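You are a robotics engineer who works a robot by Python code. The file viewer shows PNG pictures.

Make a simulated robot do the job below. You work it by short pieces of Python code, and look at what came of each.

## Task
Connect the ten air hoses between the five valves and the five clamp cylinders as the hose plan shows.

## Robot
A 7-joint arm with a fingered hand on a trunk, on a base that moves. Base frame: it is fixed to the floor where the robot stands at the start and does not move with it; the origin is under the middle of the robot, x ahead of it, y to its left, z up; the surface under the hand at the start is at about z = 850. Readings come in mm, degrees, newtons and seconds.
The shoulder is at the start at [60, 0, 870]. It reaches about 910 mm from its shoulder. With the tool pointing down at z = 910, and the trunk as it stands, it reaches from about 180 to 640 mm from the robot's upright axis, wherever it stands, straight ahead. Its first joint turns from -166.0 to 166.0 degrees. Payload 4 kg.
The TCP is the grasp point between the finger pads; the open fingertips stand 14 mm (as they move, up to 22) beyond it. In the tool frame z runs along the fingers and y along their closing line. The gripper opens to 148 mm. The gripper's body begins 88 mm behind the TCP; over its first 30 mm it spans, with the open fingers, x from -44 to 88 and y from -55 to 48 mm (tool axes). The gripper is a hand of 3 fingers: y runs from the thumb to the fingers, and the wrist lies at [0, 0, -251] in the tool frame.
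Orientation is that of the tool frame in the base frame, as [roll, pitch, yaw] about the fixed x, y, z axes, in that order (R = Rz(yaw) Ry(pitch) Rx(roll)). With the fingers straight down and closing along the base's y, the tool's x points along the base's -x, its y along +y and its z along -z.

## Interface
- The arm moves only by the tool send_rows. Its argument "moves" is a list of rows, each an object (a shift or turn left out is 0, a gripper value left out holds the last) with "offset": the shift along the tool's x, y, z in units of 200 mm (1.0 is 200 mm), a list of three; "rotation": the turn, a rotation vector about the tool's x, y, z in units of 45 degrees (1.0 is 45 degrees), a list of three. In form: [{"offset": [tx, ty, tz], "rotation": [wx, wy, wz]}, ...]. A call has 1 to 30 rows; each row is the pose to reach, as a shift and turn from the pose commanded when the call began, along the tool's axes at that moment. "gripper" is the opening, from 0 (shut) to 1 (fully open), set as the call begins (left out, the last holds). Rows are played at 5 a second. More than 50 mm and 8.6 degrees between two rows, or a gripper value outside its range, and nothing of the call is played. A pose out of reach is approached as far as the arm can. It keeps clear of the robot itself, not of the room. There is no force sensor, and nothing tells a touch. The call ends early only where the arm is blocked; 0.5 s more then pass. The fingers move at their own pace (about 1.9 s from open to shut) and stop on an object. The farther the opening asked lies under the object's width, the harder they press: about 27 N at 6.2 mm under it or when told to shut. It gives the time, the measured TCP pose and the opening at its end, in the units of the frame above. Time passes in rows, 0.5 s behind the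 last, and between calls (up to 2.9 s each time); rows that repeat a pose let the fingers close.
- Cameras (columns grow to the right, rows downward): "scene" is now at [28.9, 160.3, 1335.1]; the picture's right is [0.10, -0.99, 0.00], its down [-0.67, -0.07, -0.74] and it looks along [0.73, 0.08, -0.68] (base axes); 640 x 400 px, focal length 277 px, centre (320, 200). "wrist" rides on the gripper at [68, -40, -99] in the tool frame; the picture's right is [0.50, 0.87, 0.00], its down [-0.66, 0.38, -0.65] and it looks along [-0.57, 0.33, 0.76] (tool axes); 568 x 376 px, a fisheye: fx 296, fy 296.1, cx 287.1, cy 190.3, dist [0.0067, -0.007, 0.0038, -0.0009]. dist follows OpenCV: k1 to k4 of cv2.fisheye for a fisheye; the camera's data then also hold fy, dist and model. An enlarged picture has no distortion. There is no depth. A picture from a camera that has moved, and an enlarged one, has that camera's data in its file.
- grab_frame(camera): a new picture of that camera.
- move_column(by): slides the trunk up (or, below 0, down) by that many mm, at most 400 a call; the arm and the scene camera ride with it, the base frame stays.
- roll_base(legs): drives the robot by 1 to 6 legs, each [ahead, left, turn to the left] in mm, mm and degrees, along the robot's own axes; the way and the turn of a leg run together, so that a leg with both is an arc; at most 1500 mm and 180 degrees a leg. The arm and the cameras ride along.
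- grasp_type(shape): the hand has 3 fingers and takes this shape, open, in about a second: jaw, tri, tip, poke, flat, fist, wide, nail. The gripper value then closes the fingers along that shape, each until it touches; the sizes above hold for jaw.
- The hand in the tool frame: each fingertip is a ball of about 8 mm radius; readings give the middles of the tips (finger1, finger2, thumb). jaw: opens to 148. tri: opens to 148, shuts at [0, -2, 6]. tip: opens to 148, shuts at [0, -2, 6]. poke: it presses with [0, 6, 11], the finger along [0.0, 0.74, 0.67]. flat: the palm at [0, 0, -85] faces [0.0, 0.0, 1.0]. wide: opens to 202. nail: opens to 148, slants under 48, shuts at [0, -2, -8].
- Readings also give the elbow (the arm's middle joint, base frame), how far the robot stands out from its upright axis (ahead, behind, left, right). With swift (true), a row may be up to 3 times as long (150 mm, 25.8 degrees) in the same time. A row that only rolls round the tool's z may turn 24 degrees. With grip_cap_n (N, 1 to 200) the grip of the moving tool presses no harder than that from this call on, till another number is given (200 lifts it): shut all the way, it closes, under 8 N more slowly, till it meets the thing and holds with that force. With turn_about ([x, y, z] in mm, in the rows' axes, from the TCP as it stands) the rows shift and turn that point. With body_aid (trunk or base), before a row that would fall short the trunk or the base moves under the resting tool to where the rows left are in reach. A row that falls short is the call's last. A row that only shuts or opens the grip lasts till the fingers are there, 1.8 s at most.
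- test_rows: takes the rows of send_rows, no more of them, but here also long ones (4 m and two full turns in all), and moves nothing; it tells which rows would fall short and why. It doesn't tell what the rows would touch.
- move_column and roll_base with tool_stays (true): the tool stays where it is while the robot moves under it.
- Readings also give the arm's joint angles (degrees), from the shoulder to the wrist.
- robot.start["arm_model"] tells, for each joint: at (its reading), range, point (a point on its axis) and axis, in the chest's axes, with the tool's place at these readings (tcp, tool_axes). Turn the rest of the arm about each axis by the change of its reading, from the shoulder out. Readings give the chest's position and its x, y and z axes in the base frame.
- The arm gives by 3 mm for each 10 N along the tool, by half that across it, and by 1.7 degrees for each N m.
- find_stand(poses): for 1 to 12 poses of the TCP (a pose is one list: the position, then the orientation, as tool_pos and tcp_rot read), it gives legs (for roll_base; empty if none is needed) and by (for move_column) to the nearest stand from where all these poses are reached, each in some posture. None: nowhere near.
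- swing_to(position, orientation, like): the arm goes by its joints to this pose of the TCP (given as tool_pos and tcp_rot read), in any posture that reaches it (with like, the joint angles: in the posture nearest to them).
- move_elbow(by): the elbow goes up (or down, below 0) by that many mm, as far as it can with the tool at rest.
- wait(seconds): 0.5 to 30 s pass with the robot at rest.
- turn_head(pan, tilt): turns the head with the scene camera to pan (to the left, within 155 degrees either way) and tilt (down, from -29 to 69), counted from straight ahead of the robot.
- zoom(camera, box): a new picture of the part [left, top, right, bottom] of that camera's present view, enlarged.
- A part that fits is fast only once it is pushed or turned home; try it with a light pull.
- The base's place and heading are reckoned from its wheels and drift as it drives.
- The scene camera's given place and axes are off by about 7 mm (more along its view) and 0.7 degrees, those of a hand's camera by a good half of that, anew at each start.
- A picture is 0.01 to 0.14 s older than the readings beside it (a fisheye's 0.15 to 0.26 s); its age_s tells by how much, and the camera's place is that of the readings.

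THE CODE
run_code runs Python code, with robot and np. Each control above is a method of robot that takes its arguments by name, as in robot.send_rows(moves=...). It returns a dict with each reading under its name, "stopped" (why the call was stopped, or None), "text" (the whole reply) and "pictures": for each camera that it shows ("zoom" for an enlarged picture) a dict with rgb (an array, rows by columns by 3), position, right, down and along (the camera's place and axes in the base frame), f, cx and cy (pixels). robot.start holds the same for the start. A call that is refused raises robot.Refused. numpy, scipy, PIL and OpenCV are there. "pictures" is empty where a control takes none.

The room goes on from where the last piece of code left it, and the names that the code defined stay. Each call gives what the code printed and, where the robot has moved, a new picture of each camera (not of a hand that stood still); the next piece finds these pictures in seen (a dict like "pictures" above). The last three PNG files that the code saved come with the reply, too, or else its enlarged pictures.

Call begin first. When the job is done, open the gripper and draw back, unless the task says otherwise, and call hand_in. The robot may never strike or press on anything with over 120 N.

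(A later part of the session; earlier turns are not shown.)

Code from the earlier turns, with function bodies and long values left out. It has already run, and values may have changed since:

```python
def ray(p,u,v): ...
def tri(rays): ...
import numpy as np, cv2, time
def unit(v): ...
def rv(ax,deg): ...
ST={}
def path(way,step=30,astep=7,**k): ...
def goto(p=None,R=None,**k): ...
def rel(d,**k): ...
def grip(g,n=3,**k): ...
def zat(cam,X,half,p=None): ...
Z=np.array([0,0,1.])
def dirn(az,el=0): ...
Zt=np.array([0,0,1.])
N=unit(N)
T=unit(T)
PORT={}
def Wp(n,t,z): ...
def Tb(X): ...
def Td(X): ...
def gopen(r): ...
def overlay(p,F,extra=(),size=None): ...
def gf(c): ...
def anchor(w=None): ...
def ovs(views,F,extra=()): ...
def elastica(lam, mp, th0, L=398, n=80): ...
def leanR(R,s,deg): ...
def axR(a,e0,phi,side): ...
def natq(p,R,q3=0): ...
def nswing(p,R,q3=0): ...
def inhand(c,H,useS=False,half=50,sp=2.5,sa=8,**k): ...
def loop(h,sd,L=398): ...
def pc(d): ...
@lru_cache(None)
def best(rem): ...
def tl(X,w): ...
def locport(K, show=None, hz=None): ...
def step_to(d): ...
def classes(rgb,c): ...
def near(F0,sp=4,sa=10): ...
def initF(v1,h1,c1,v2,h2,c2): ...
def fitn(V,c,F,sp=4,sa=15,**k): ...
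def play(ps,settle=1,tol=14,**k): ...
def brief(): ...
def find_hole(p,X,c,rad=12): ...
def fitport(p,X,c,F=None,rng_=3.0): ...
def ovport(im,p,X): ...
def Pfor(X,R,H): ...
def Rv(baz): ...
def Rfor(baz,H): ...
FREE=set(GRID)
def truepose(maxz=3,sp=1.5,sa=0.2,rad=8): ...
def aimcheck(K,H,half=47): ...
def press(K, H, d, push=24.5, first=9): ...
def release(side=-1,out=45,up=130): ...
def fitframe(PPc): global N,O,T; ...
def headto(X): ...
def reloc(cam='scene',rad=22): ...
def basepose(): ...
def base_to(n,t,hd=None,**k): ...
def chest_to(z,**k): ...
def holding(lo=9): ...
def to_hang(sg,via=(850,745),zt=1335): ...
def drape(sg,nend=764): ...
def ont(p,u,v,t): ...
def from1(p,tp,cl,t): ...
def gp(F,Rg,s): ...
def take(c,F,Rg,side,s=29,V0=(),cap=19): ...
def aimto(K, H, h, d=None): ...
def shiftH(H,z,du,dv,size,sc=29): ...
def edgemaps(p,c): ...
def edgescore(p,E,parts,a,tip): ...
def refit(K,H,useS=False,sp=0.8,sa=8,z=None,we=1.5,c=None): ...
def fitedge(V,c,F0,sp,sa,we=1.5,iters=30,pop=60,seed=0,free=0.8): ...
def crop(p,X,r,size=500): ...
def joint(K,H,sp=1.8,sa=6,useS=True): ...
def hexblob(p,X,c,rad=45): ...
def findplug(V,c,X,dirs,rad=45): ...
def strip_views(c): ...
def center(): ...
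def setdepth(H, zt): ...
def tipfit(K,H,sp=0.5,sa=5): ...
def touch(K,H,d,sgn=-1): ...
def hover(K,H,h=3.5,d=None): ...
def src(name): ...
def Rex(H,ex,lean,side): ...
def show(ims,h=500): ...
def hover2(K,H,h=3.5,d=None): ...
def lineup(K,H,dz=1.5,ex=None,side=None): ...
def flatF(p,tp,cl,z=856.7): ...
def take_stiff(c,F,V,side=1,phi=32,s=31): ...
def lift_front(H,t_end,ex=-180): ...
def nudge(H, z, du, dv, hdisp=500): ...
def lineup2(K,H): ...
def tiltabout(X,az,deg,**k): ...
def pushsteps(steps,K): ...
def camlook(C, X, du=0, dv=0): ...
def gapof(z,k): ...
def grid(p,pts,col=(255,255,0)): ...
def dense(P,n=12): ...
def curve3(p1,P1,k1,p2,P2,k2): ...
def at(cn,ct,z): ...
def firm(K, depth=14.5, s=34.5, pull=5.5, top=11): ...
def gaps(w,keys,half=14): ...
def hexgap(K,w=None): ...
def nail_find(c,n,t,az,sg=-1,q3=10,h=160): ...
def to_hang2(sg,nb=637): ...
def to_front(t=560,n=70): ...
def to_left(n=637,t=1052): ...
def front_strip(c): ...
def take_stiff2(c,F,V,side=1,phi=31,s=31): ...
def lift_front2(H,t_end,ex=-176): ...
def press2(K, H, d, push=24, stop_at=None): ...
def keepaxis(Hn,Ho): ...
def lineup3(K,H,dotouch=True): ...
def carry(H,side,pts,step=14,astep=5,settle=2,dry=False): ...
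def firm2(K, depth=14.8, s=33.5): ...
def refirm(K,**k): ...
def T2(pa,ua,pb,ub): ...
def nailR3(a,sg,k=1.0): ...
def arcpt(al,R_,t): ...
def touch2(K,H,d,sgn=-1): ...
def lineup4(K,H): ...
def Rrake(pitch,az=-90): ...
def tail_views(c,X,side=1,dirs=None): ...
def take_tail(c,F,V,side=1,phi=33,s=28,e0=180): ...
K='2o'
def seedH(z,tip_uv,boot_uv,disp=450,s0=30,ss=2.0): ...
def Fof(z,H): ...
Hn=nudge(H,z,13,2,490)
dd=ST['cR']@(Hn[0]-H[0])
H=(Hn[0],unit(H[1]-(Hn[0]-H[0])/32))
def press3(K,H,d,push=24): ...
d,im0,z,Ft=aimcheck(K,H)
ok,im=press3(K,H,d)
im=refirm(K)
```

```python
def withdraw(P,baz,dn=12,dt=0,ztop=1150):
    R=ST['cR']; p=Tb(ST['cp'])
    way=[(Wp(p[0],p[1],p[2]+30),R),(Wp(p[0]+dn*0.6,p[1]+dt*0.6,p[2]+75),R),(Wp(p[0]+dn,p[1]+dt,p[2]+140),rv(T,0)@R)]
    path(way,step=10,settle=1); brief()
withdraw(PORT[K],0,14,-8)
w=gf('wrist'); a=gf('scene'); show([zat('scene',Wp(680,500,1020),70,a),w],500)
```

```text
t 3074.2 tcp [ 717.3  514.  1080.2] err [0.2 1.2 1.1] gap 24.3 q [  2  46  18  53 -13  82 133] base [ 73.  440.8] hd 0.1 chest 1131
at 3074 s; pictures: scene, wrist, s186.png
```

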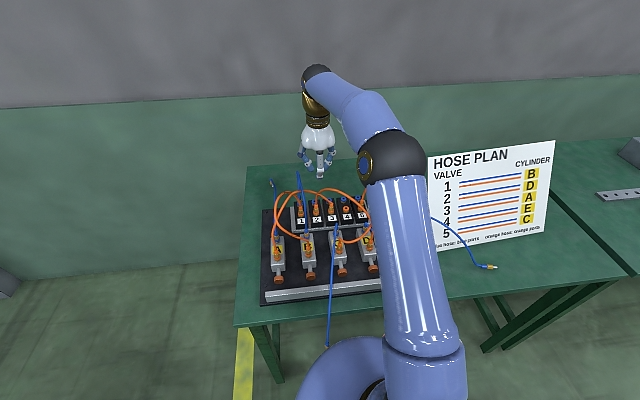

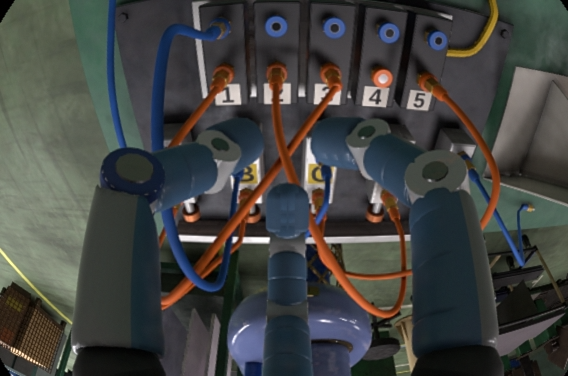

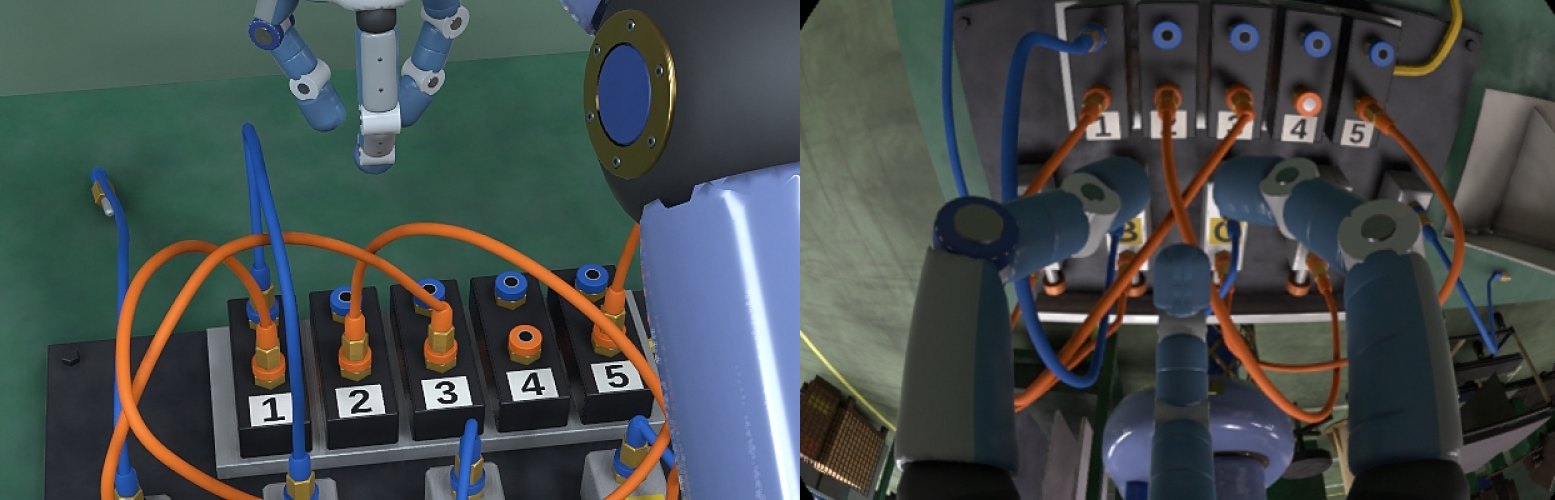

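```python
path([(Wp(700,510,1160),None),(Wp(560,470,1200),Rv(40)),(Wp(420,430,1200),Rv(120))],step=25)
base_to(-150,340,0); chest_to(860)
goto(Wp(200,120,1000),Rv(120)); p=reloc(); brief()
p=headto(Wp(360,260,760)); z=zat('scene',Wp(370,260,780),60,p); S1=z
goto(Wp(270,260,830),axR(Z,dirn(180),25,1)@rv(Zt,-60),step=25,settle=2); w=gf('wrist'); show([z,w],600)
```

```text
t 3081.2 tcp [ 198.1  331.3 1199.9] err [0. 0. 0.] gap 24.3 q [ 29 -13  22 112   5  80  -9] base [-151.7  341.3] hd 0.3 chest 1134 
frame from 2 shift [-2.4 -2.2] turn 0.00 res 0.17
t 3087.2 tcp [203.7 121.9 999.8] err [ 1.3 -0.3 -0.2] gap 24.3 q [ 39   2   2  85   0  93 -37] base [-149.   343.6] hd 0.3 chest 862
at 3092 s; pictures: scene, wrist, s187.png
```

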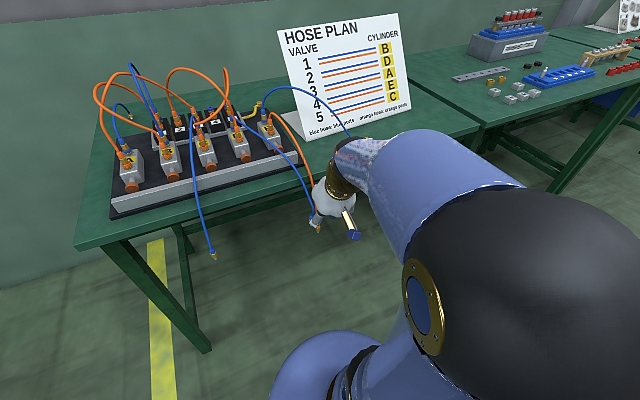

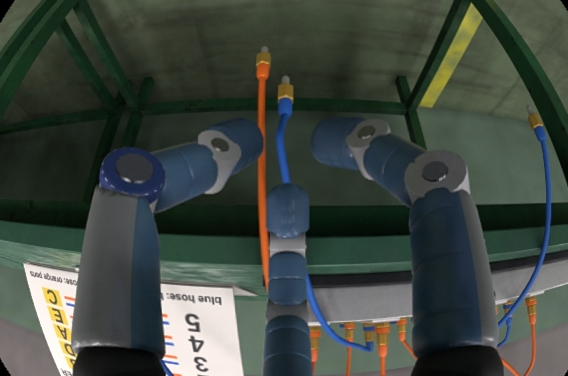

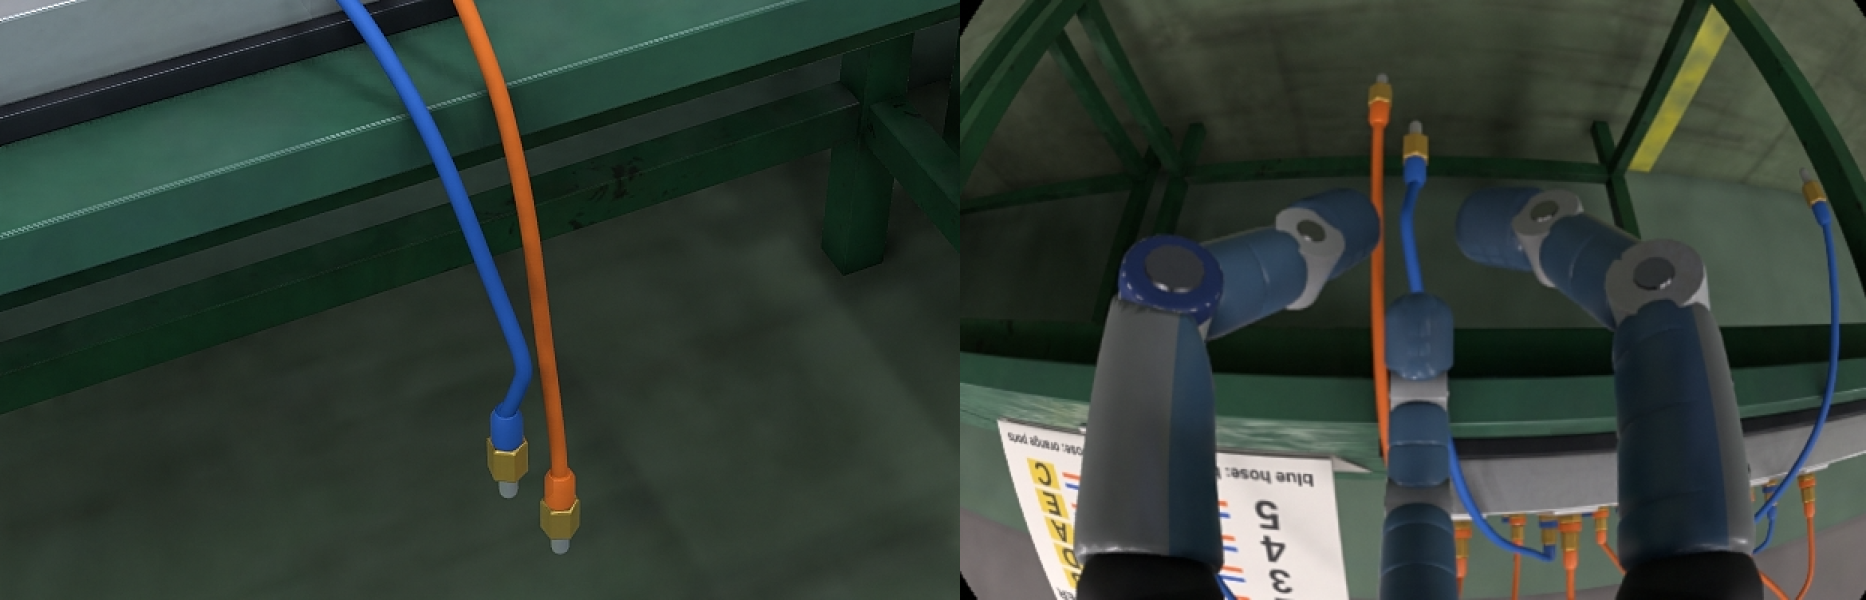

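```python
k=400/600
def near_curve(p1,uv1,p2,pts2):
    best=None; pts2=np.array(pts2,float)
    for a_,b_ in zip(pts2[:-1],pts2[1:]):
        for f in np.linspace(0,1,25):
            Y,e=tri([ray(p1,*uv1),ray(p2,*(a_+(b_-a_)*f))])
            if best is None or e[0]<best[1]: best=(Y,e[0])
    return best
for uv in [(420,120),(450,185),(490,280)]:
    Y,e=near_curve(S1,np.array(uv)*k,w,[(283,112),(280,140),(285,180),(300,250),(309,290),(325,325)]); print('Db',Tb(Y),e)
for uv in [(502,110),(522,190),(537,280)]:
    Y,e=near_curve(S1,np.array(uv)*k,w,[(262,80),(262,150),(263,230),(267,285)]); print('Eo',Tb(Y),e)
```

```text
Db [383.5 274.4 855.1] 0.09
Db [372.4 269.3 834.3] 0.13
Db [363.3 260.4 794.7] 0.19
Eo [385.1 244.9 847.6] 0.03
Eo [374.1 243.2 820.3] 0.04
Eo [364.3 242.5 786.5] 0.05
at 3092 s; pictures: none, as the robot has not moved
```

```python
Rk=ST['cR'].copy(); grip(gopen(55),5,grip_cap_n=8); f=np.array(ST['r']['fingertips']); print(f,[Td(Rk@x) for x in f])
ft=f[1]
def tipto(n,t,z,**k): goto(Wp(n,t,z)-Rk@ft,Rk,**k)
tipto(335,255,826,step=12,settle=2); anchor(); tipto(335,255,826,settle=1)
tipto(376,255,826,step=6,settle=2); i0=gf('wrist')
tipto(374,400,826,step=10,settle=2); i1=gf('wrist')
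tipto(370,340,826,step=10,settle=1); tipto(320,330,826,step=10,settle=2); i2=gf('wrist')
show([i0,i1,i2],430)
```

```text
[[ 47.4  28.4   5.5]
 [-46.9  27.2   5.9]
 [  0.3 -55.2   6.6]] [array([-22. ,  48.3, -16.3]), array([51.6,  0.1, 17.6]), array([-22.5, -47.7, -17.8])]
at 3108 s; pictures: scene, wrist, s188.png
```

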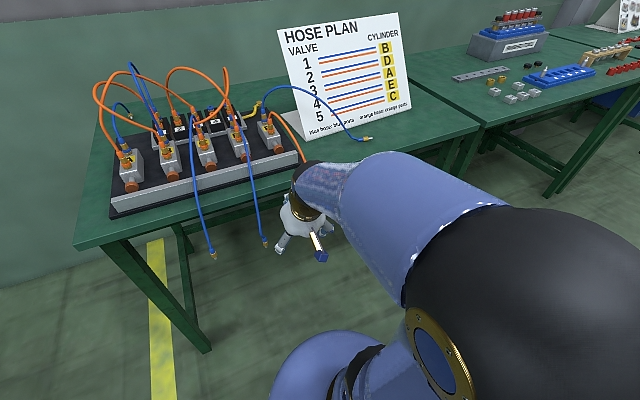

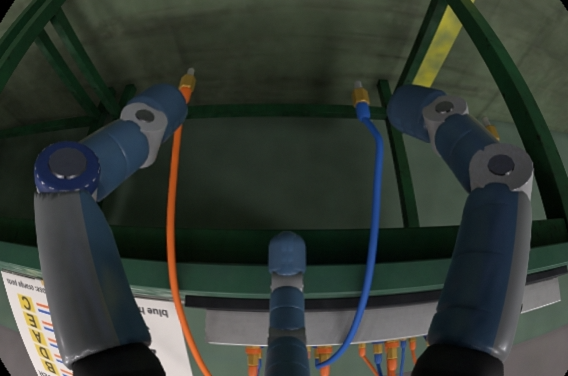

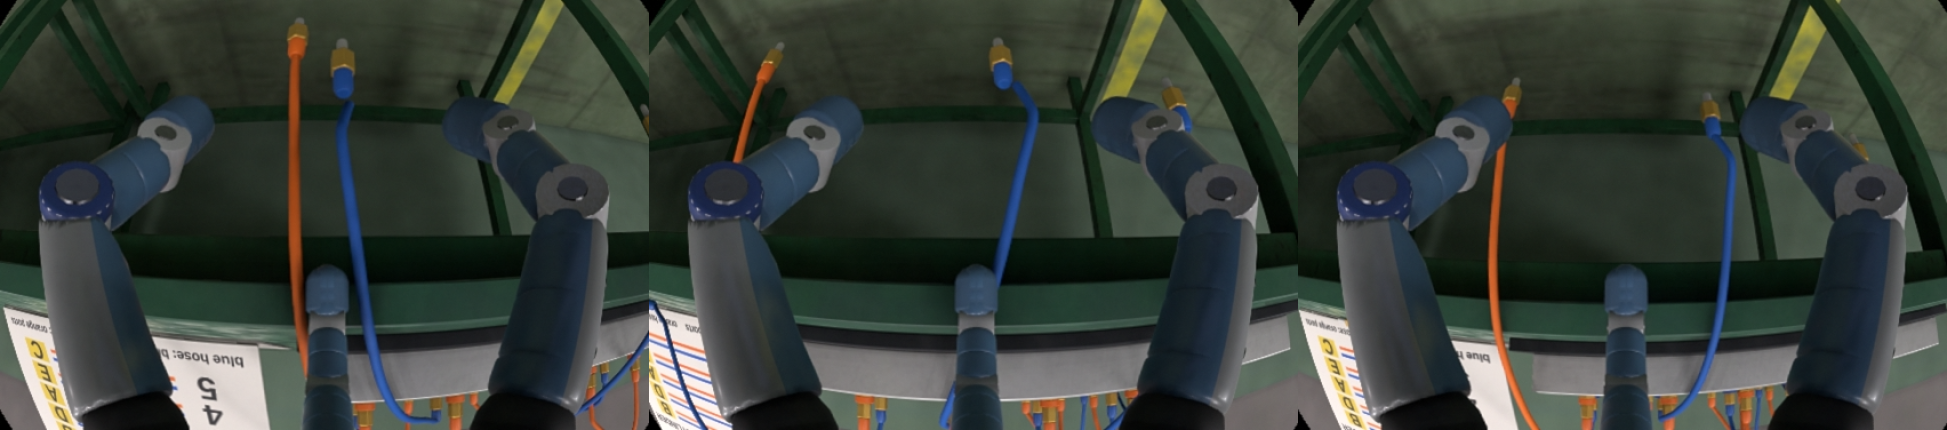

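```python
X=Wp(360,236,657)
F,V,w=tail_views('o',X)
i0=ovs(V,F)
rel(-12*N,step=8)
H,ims=take_tail('o',F,V,side=1)
show(i0+ims,480)
```

```text
hex at [360.8 237.2 657.7] [0.33, 0.33]
tip [360.  237.2 640. ] hosedir az,el [-159.5   89.5] score 797
t 3117.4 tcp [316.9 224.7 703.9] err [-1.1  0.3  0.4] gap 45.2 q [ 39  17  22 125  -3  24 -71] base [-149.   343.6] hd 0.3 chest 859 
tip [359.2 237.1 640.3] hosedir az,el [155.7  89.1] score 1172
gap 25.0 r [20.4 19.5 20.7] z [6.1 5.7 5.3] tcp [357.6 237.7 672.3] err [ 1.3  0.4 -1.5]
gap 10.4 r [13.1 11.5 10.4] z [5.4 4.3 3.5] tcp [357.6 237.7 672.2] err [ 1.3  0.4 -1.6]
tip [367.4 238.9 638.4] hosedir az,el [-179.7   80. ] score 199 | in tool [  1.  -10.6  33.5] [0.005, 0.402, -0.916] phi 23.7
s [32.4 33.1 27.6] up [-3.7 -2.9 11.9] lat [ 10.5 -11.4  -1.1] d [11.2 11.7 11.9]
t 3128.4 tcp [357.1 237.8 672.4] err [ 0.7  0.5 -1.4] gap 10.4 q [ 56  27  40 134  32  -8 -55] base [-149.   343.6] hd 0.3 chest 859
at 3128 s; pictures: scene, wrist, s189.png
```

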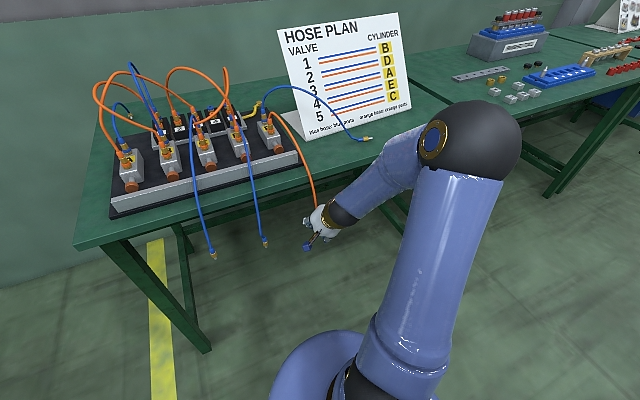

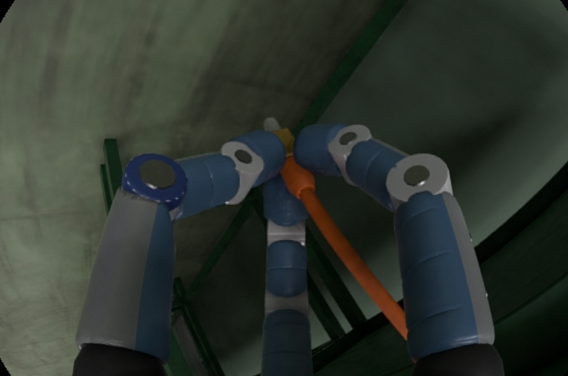

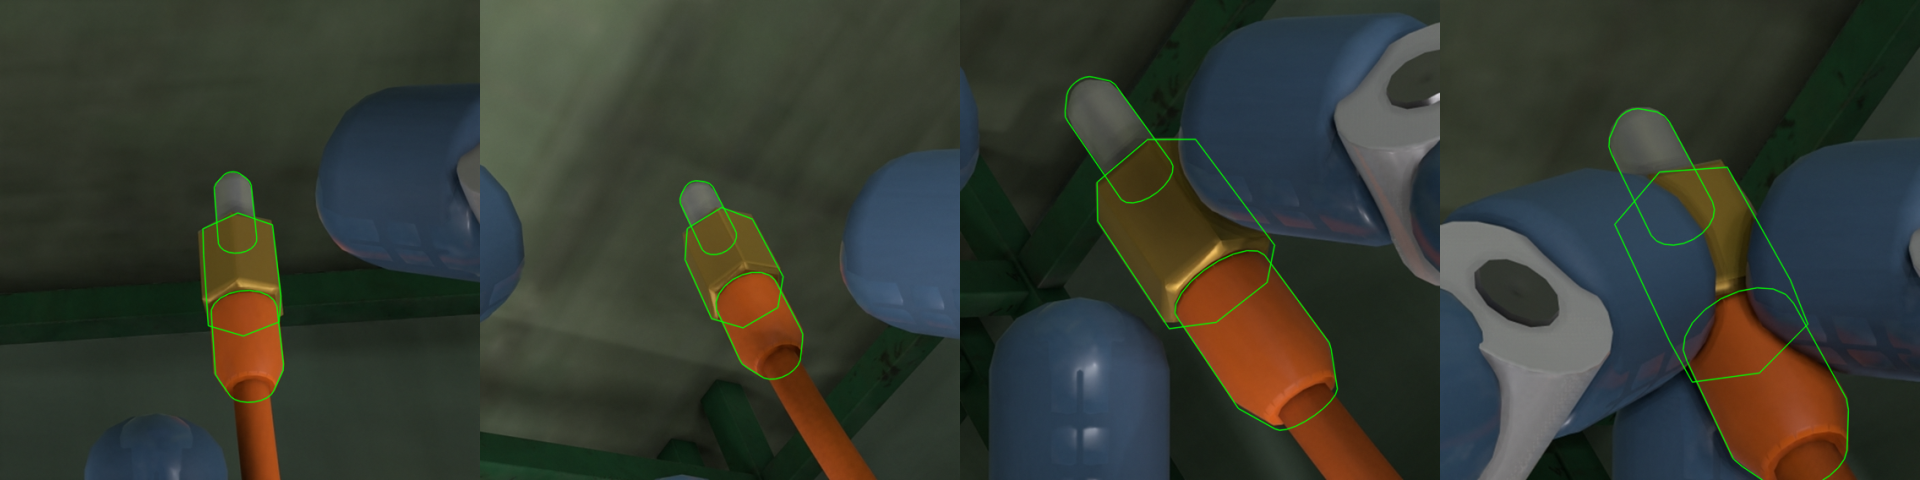

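```python
K='4o'
def lift_tail(H,side,t0,t1,ex1=0):
    pts0=[(340,t0,660+0,0,-8),(305,t0+(t1-t0)*0.3,740,0,5),(280,t0+(t1-t0)*0.7,850,0,22),(290,t1,960,ex1,30)]
    z0=Tb(ST['cp']+ST['cR']@H[0])[2]
    if z0>655: pts0[0]=(335,t0,z0+20,0,-4); pts0[1]=(305,t0+(t1-t0)*0.3,max(740,z0+75),0,8)
    carry(H,side,pts0,step=14,astep=4)
    chest_to(1135,tool_stays=True); holding(5)
lift_tail(H,1,240,290)
carry(H,1,[(340,305,1060,-5,30),(400,320,1120,-15,28)],step=14,astep=4)
base_to(0,390,tool_stays=True); holding(5)
carry(H,1,[(460,365,1140,-45,28),(540,400,1140,-85,26)],step=14,astep=4)
base_to(72,410,tool_stays=True); holding(5)
p=reloc()
pts3=[(640,405,1135,-115,24),(730,418,1090,-123,15)]
carry(H,1,pts3,dry=True)
w=gf('wrist'); zw=zat('wrist',w['toolp']+w['toolR']@np.array([0,-2,14]),52,w)
show([p,zw],600)
```

```text
t 3134.2 tcp [300.5 288.2 992.5] err [-3.7 -0.6  0.3] gap 9.2 q [ 19  11  14  75  -3 100  -5] base [-149.   343.6] hd 0.3 chest 859 
t 3142.3 tcp [ 411.6  312.7 1152.7] err [-0.7 -2.8  0.1] gap 8.9 q [11 30 12 69 -4 87 15] base [-149.   343.6] hd 0.3 chest 1133 
t 3146.1 tcp [ 417.9  313.4 1151. ] err [0. 0. 0.] gap 9.1 q [ 20   4   8 104   0  77   3] base [  7.8 388. ] hd 0.4 chest 1132 
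t 3150.4 tcp [ 541.   389.4 1174.5] err [1.1 1.5 1.4] gap 9.2 q [ 6 20  5 79  1 81 85] base [  7.7 388. ] hd 0.4 chest 1132 
t 3152.5 tcp [ 541.7  391.2 1174.5] err [0. 0. 0.] gap 9.2 q [ 8  9  4 94  2 77 80] base [ 72.3 410.1] hd 0.4 chest 1133 
frame from 3 shift [2.5 0.8] turn 0.00 res 0.18
every row is in reach
fingertips at the last pose, as now bent (base frame): [[590.0, 593.0, 1121.0], [571.0, 600.0, 1121.0], [585.0, 612.0, 1119.0]]
at 3154 s; pictures: scene, wrist, s190.png
```

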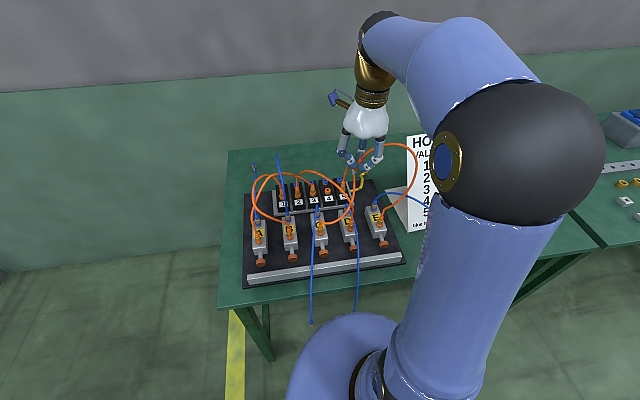

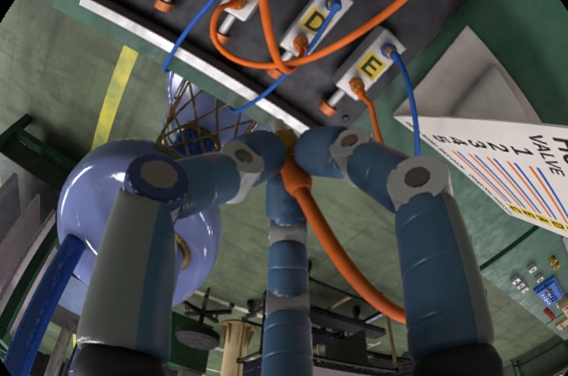

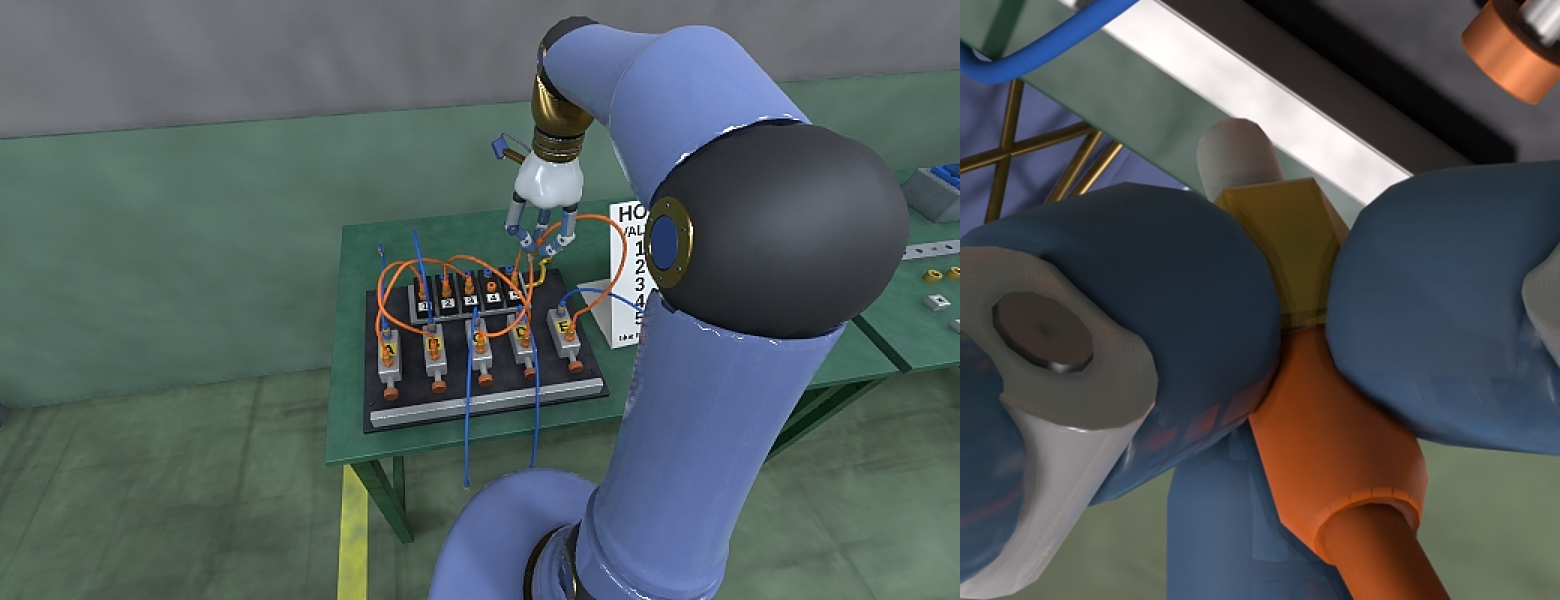

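```python
H=seedH(zw,(275,155),(408,540),600)
H,i0=refit(K,H,z=zw,useS=True,sp=0.8,sa=3)
carry(H,1,pts3,step=14,astep=4)
pts=[(730,424,1030,-125,10),(720,424,985,-123,3),(708,423,957,-122,0)]
carry(H,1,pts,step=10,astep=3)
H,ims=refit(K,H,useS=False,sp=0.6,sa=4)
a=headto(PORT[K]+30*Z); z=zat('scene',Wp(690,420,980),50,a)
show(i0,450); show([z]+ims+[gf('wrist')],450)
```

```text
seed [ 2.4 -6.7 34.6] phi 16.1 [-0.   0.3 30.8  1.3  1.1] [-0.2  0.1 -0.6  0.3  0.4  1.9  1.6]
refit tip [ 1.8 -6.4 35.5] moved [-0.6  0.3  0.9] turn 1.2 phi 15.8 score 551
t 3157.6 tcp [ 725.4  414.9 1124.4] err [-0.2  1.1 -1.2] gap 9.5 q [ -1  49  -4  38   2  94 122] base [ 69.6 409.3] hd 0.4 chest 1133 
t 3161.3 tcp [709.4 427.  993.4] err [0.7 0.3 0.5] gap 9.4 q [-10  57  -9  50  -5  84 128] base [ 69.7 409.2] hd 0.4 chest 1133 
refit tip [ 1.7 -5.5 36. ] moved [-0.1  0.9  0.5] turn 2.3 phi 13.6 score 188
at 3162 s; pictures: scene, wrist, s191.png, s192.png
```

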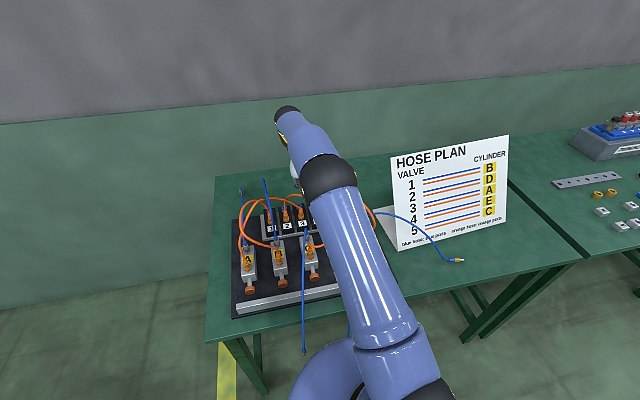

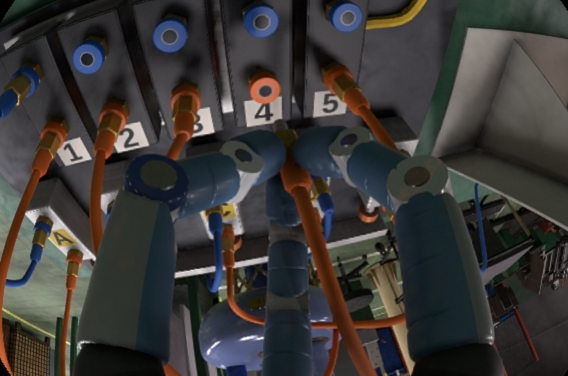

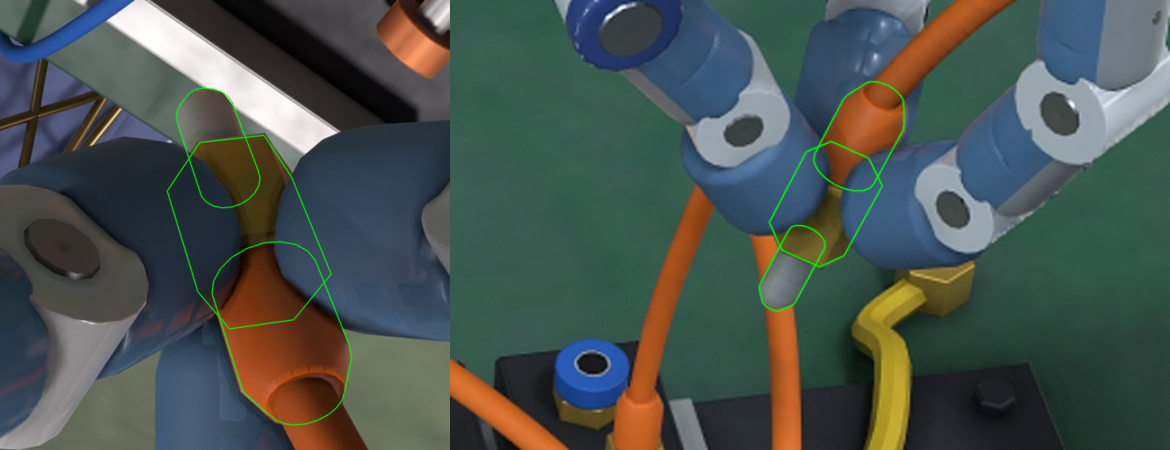

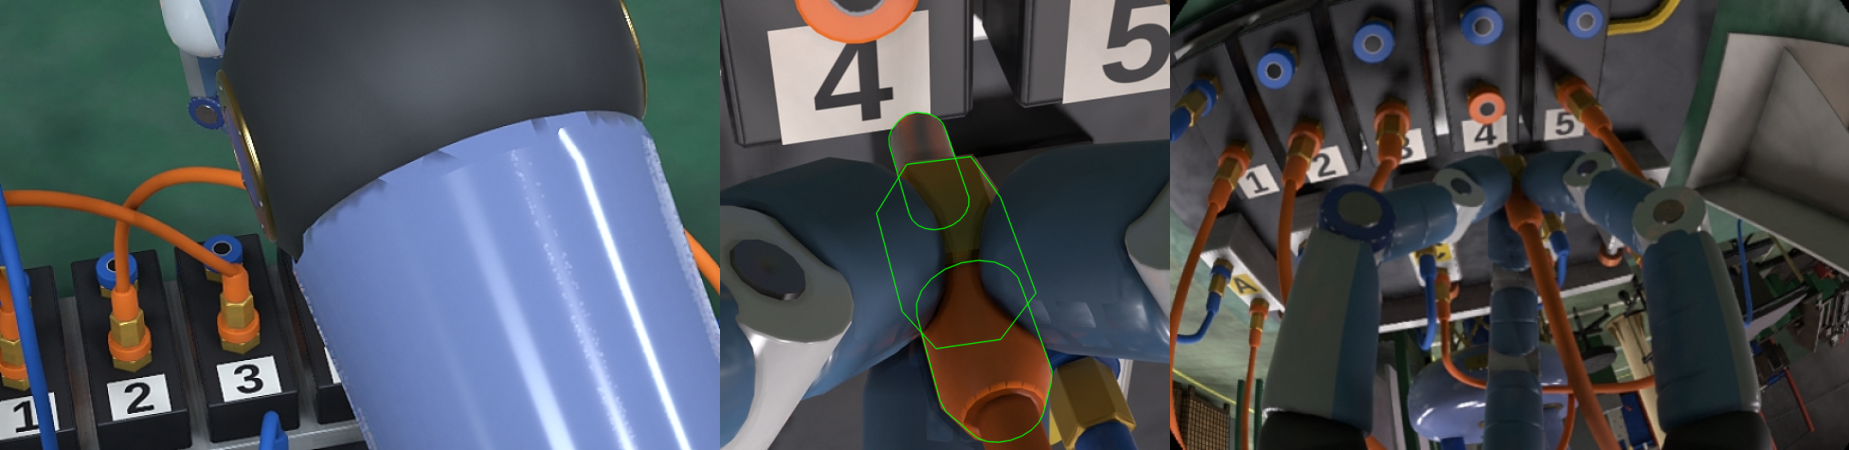

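```python
carry(H,1,[(705,422,936,-122,0)],step=8,astep=3)
H,d,z,ims=lineup4(K,H); brief(); print(ST['r']['fingertips'])
show(ims[:2]+[z],490)
```

```text
t 3163.4 tcp [706.  424.5 973.5] err [ 0.5 -0.9  1.2] gap 9.4 q [ -9  55  -8  56  -4  78 127] base [ 69.7 409.2] hd 0.4 chest 1133 
aim 4o ports 2 pnp [ 0.4  0.1 -0.5] ring shift [0.1 0. ] (256) tip-hole [ 1.8 -1.6 20.4] tilt 0.3
aim 4o ports 2 pnp [ 0.6  0.9 -1. ] ring shift [0.1 0. ] (227) tip-hole [-0.4  1.5  8.3] tilt 0.3
[(4, -0.1), (1.5, 0.2), (-1, 1.9), (-3.5, 4.3)]
touch at -3.5 give 4.3 ports 2 tip in tool [ 1.7 -5.5 36. ] -> [ 0.8 -5.  37.9]
aim 4o ports 2 pnp [ 0.2  1.2 -1.3] ring shift [-0.   0.1] (215) tip-hole [-1.1  6.   3.7] tilt 0.3
aim 4o ports 2 pnp [0.1 0.2 0.6] ring shift [-0.1 -0.1] (211) tip-hole [1.  0.4 4.4] tilt 0.3
t 3170.4 tcp [706.2 426.5 957.6] err [ 1.   0.2 -0.6] gap 9.2 q [ -9  56  -8  56  -4  76 128] base [ 69.6 409.3] hd 0.4 chest 1133 
[[10.1, 6.5, 5.2], [-9.6, 6.6, 5.7], [-0.2, -8.9, 4.8]]
at 3170 s; pictures: scene, wrist, s193.png
```

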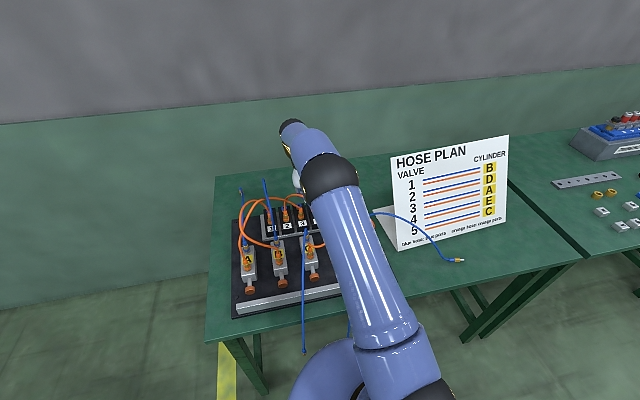

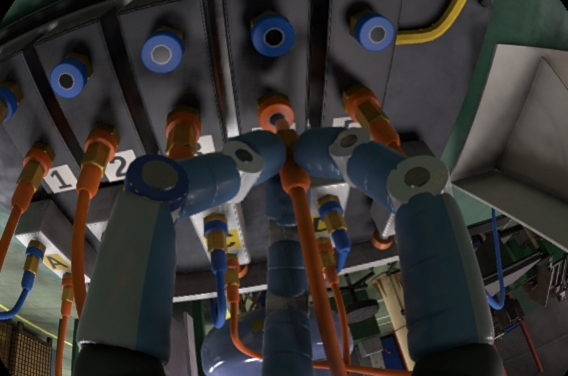

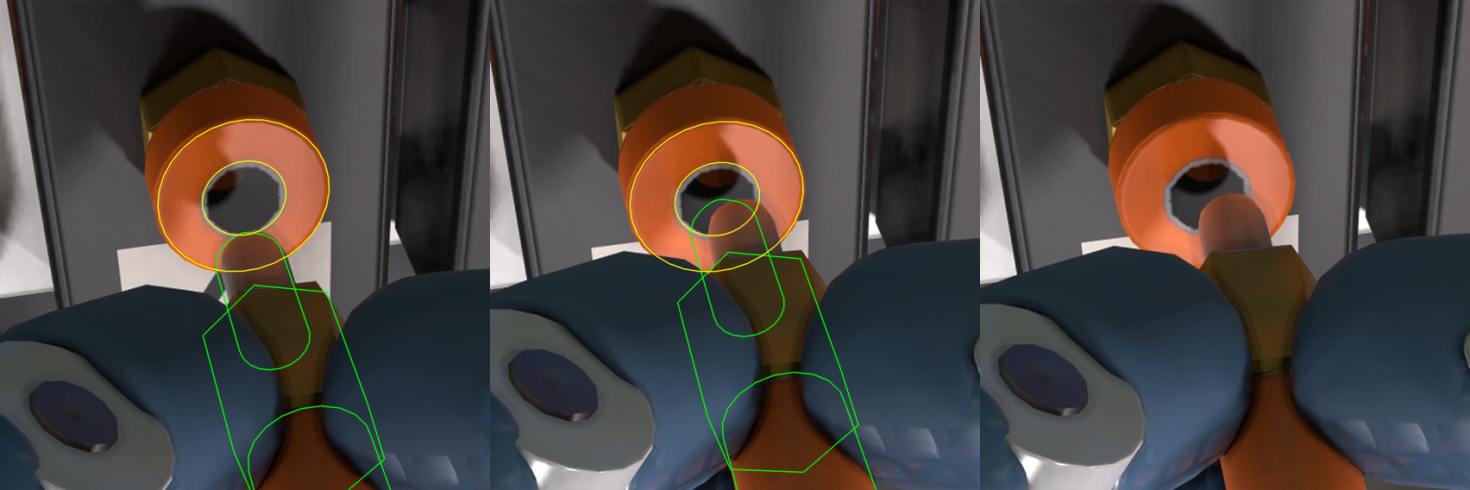

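```python
def renudge(K,H,d,z,du,dv,h=3.0):
    Hn=nudge(H,z,du,dv,490); dd=ST['cR']@(Hn[0]-H[0])
    H=(Hn[0],unit(H[1]-(Hn[0]-H[0])/30)); aimto(K,H,h,d+dd); d,im0,z,Ft=aimcheck(K,H); return H,d,z,im0
H,d,z,im0=renudge(K,H,d,z,18,0)
w=gf('wrist'); zw=zat('wrist',w['toolp']+w['toolR']@np.array([0,-2,14]),52,w)
show([im0,overlay(zw,Fof(zw,H))],490)
```

```text
aim 4o ports 2 pnp [1.5 0.3 0.8] ring shift [-0.2 -0.1] (219) tip-hole [ 0.  -0.5  4.7] tilt 0.4
at 3172 s; pictures: scene, wrist, s194.png
```

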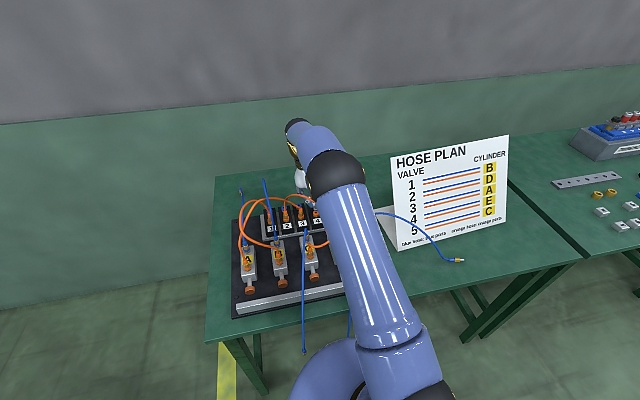

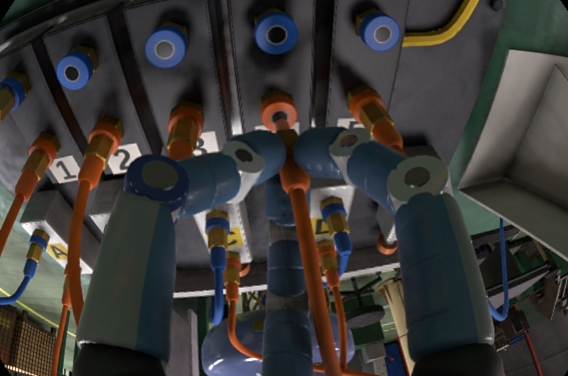

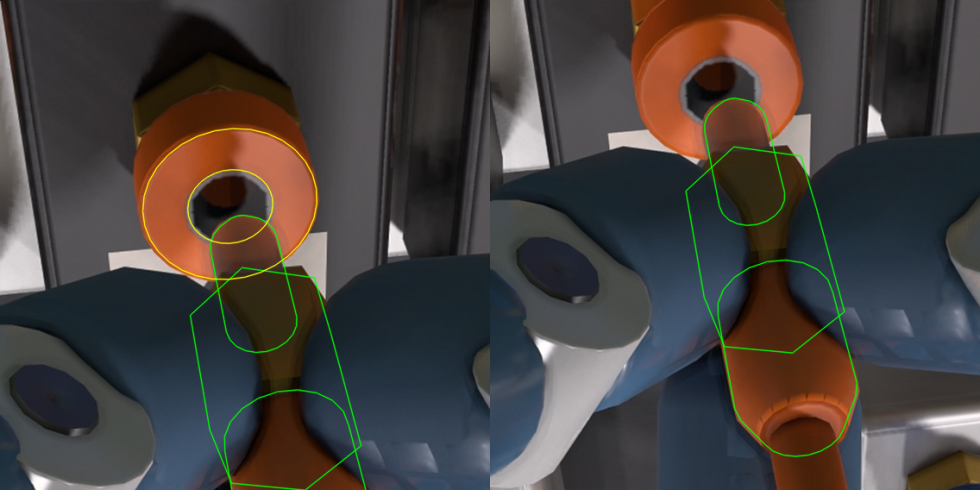

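```python
ok,im=press3(K,H,d); print(ok); brief()
show(im,490)
```

```text
cmd 7.0 reached 7.3 lateral [0.8 1.4] gap 9.2
  cmd 12.0 reached 9.6 lateral [1.2 0.3] gap 9.2
  cmd 18.0 reached 13.0 lateral [1.2 0.8] gap 9.6
  cmd 24.0 reached 16.1 lateral [1.2 0.7] gap 10.5
  cmd 12.4 reached 13.4 lateral [ 1.5 -0.1] gap 9.9
  cmd 23.1 reached 14.8 lateral [0.9 0. ] gap 10.7
False
t 3180.8 tcp [704.4 426.4 938. ] err [0.3 0.2 1.6] gap 10.5 q [ -7  57  -5  58  -3  73 127] base [ 69.6 409.3] hd 0.4 chest 1134
at 3181 s; pictures: scene, wrist, s195.png
```

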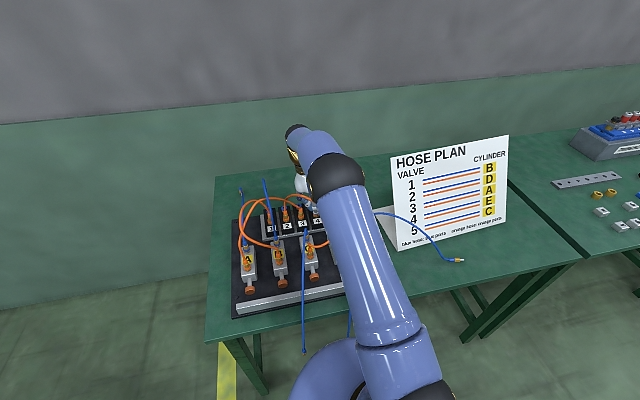

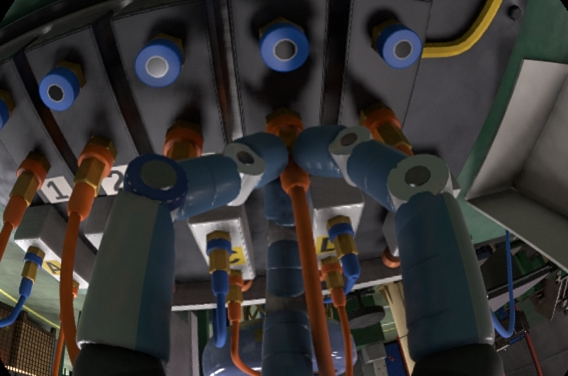

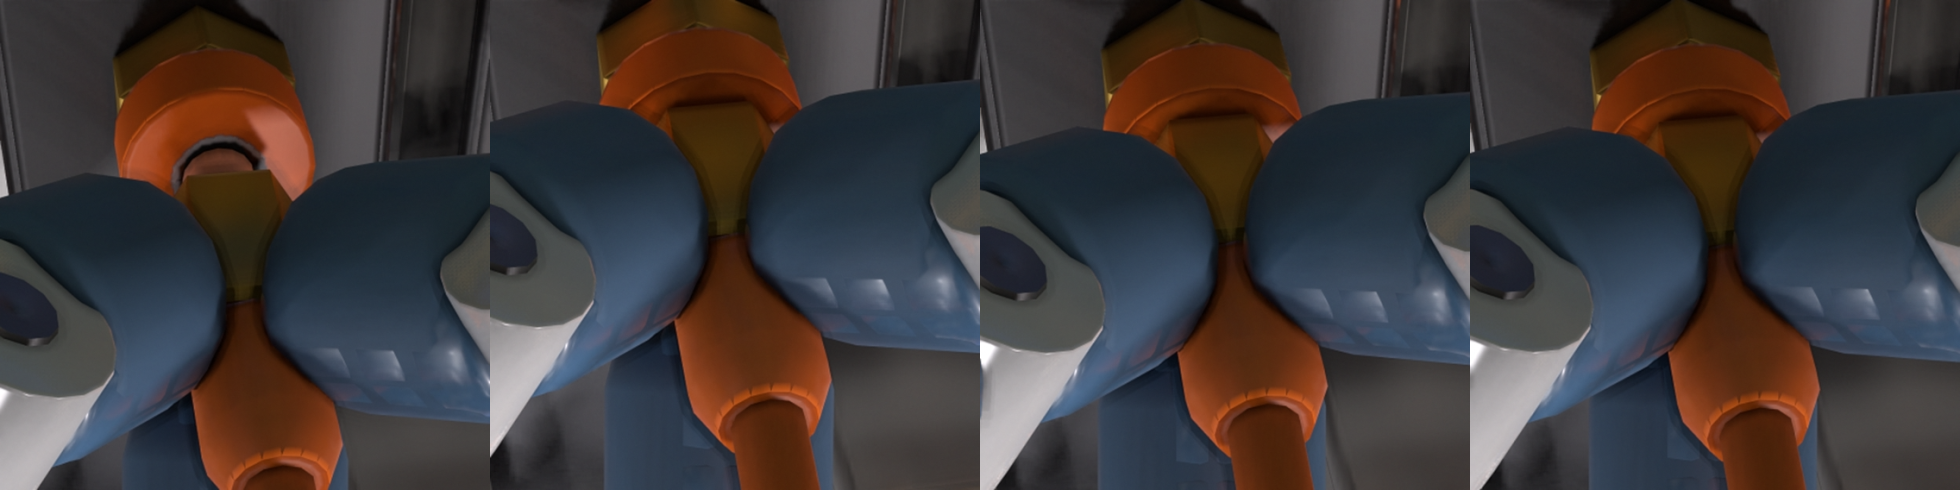

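```python
FREE.discard(K)
im=refirm(K); brief()
withdraw(PORT[K],0,14,6)
w=gf('wrist'); show(im+[w],450)
```

```text
centre by [ 0.9 -1.9 -0.8] ports 2
  5.0 moved 1.4 force ~12 4.2
  11.1 moved 1.5 force ~32 4.3
t 3193.2 tcp [705.1 423.7 939.9] err [0.8 1.7 1.2] gap 24.3 q [ -2  50  -2  71   2  59 122] base [ 69.7 409.2] hd 0.4 chest 1134 
t 3196.6 tcp [ 717.1  427.3 1078.2] err [-1.1 -0.8 -0.5] gap 23.8 q [ -2  45  -3  55   3  80 122] base [ 69.6 409.3] hd 0.4 chest 1134
at 3197 s; pictures: scene, wrist, s196.png
```

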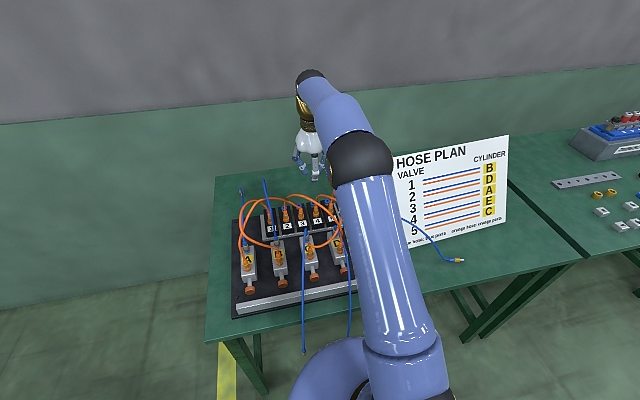

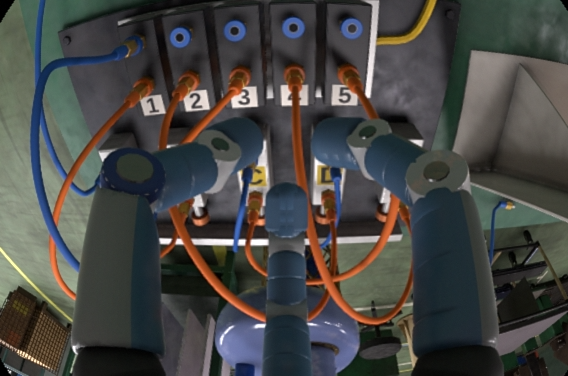

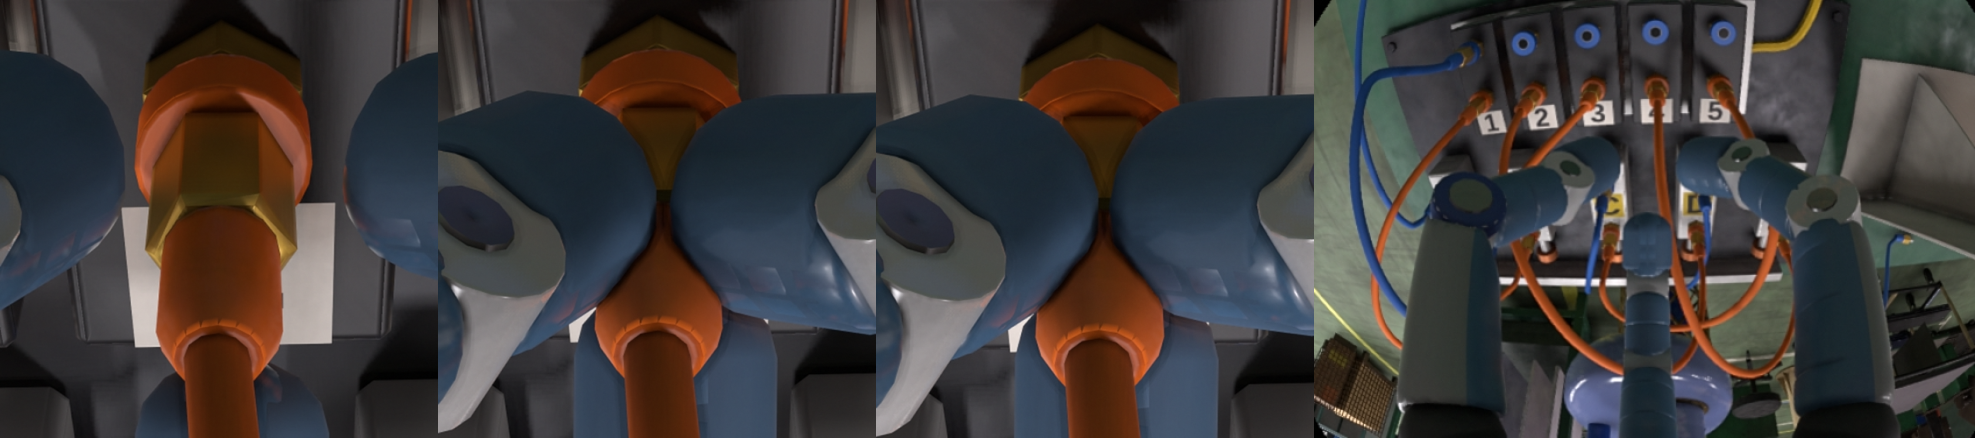

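```python
path([(Wp(700,425,1170),None),(Wp(560,420,1220),Rv(40)),(Wp(420,300,1220),Rv(120))],step=25)
p=headto(Wp(600,400,980)); z0=zat('scene',Wp(600,400,980),80,p)
base_to(-150,480,0); chest_to(860)
goto(Wp(200,220,1000),Rv(120)); p=reloc(); brief()
z1=zat('scene',Wp(580,400,980),70,p)
p=headto(Wp(360,400,760)); S1=zat('scene',Wp(360,440,760),75,p)
show([z0,z1],600); show([S1],500)
```

```text
t 3204.8 tcp [ 189.4  371.2 1219.2] err [0. 0. 0.] gap 23.8 q [ 12  -9  -8 106  -1  83 -20] base [-163.4  482.8] hd 0.4 chest 1133 
frame from 1 shift [-3.9 -2.3] turn 0.00 res 0.00
t 3210.4 tcp [201.  221.7 996.5] err [-2.9 -0.6 -3.5] gap 23.8 q [ 24   7 -21  80   3  93 -44] base [-159.   484.9] hd 0.4 chest 863
at 3213 s; pictures: scene, wrist, s197.png, s198.png
```

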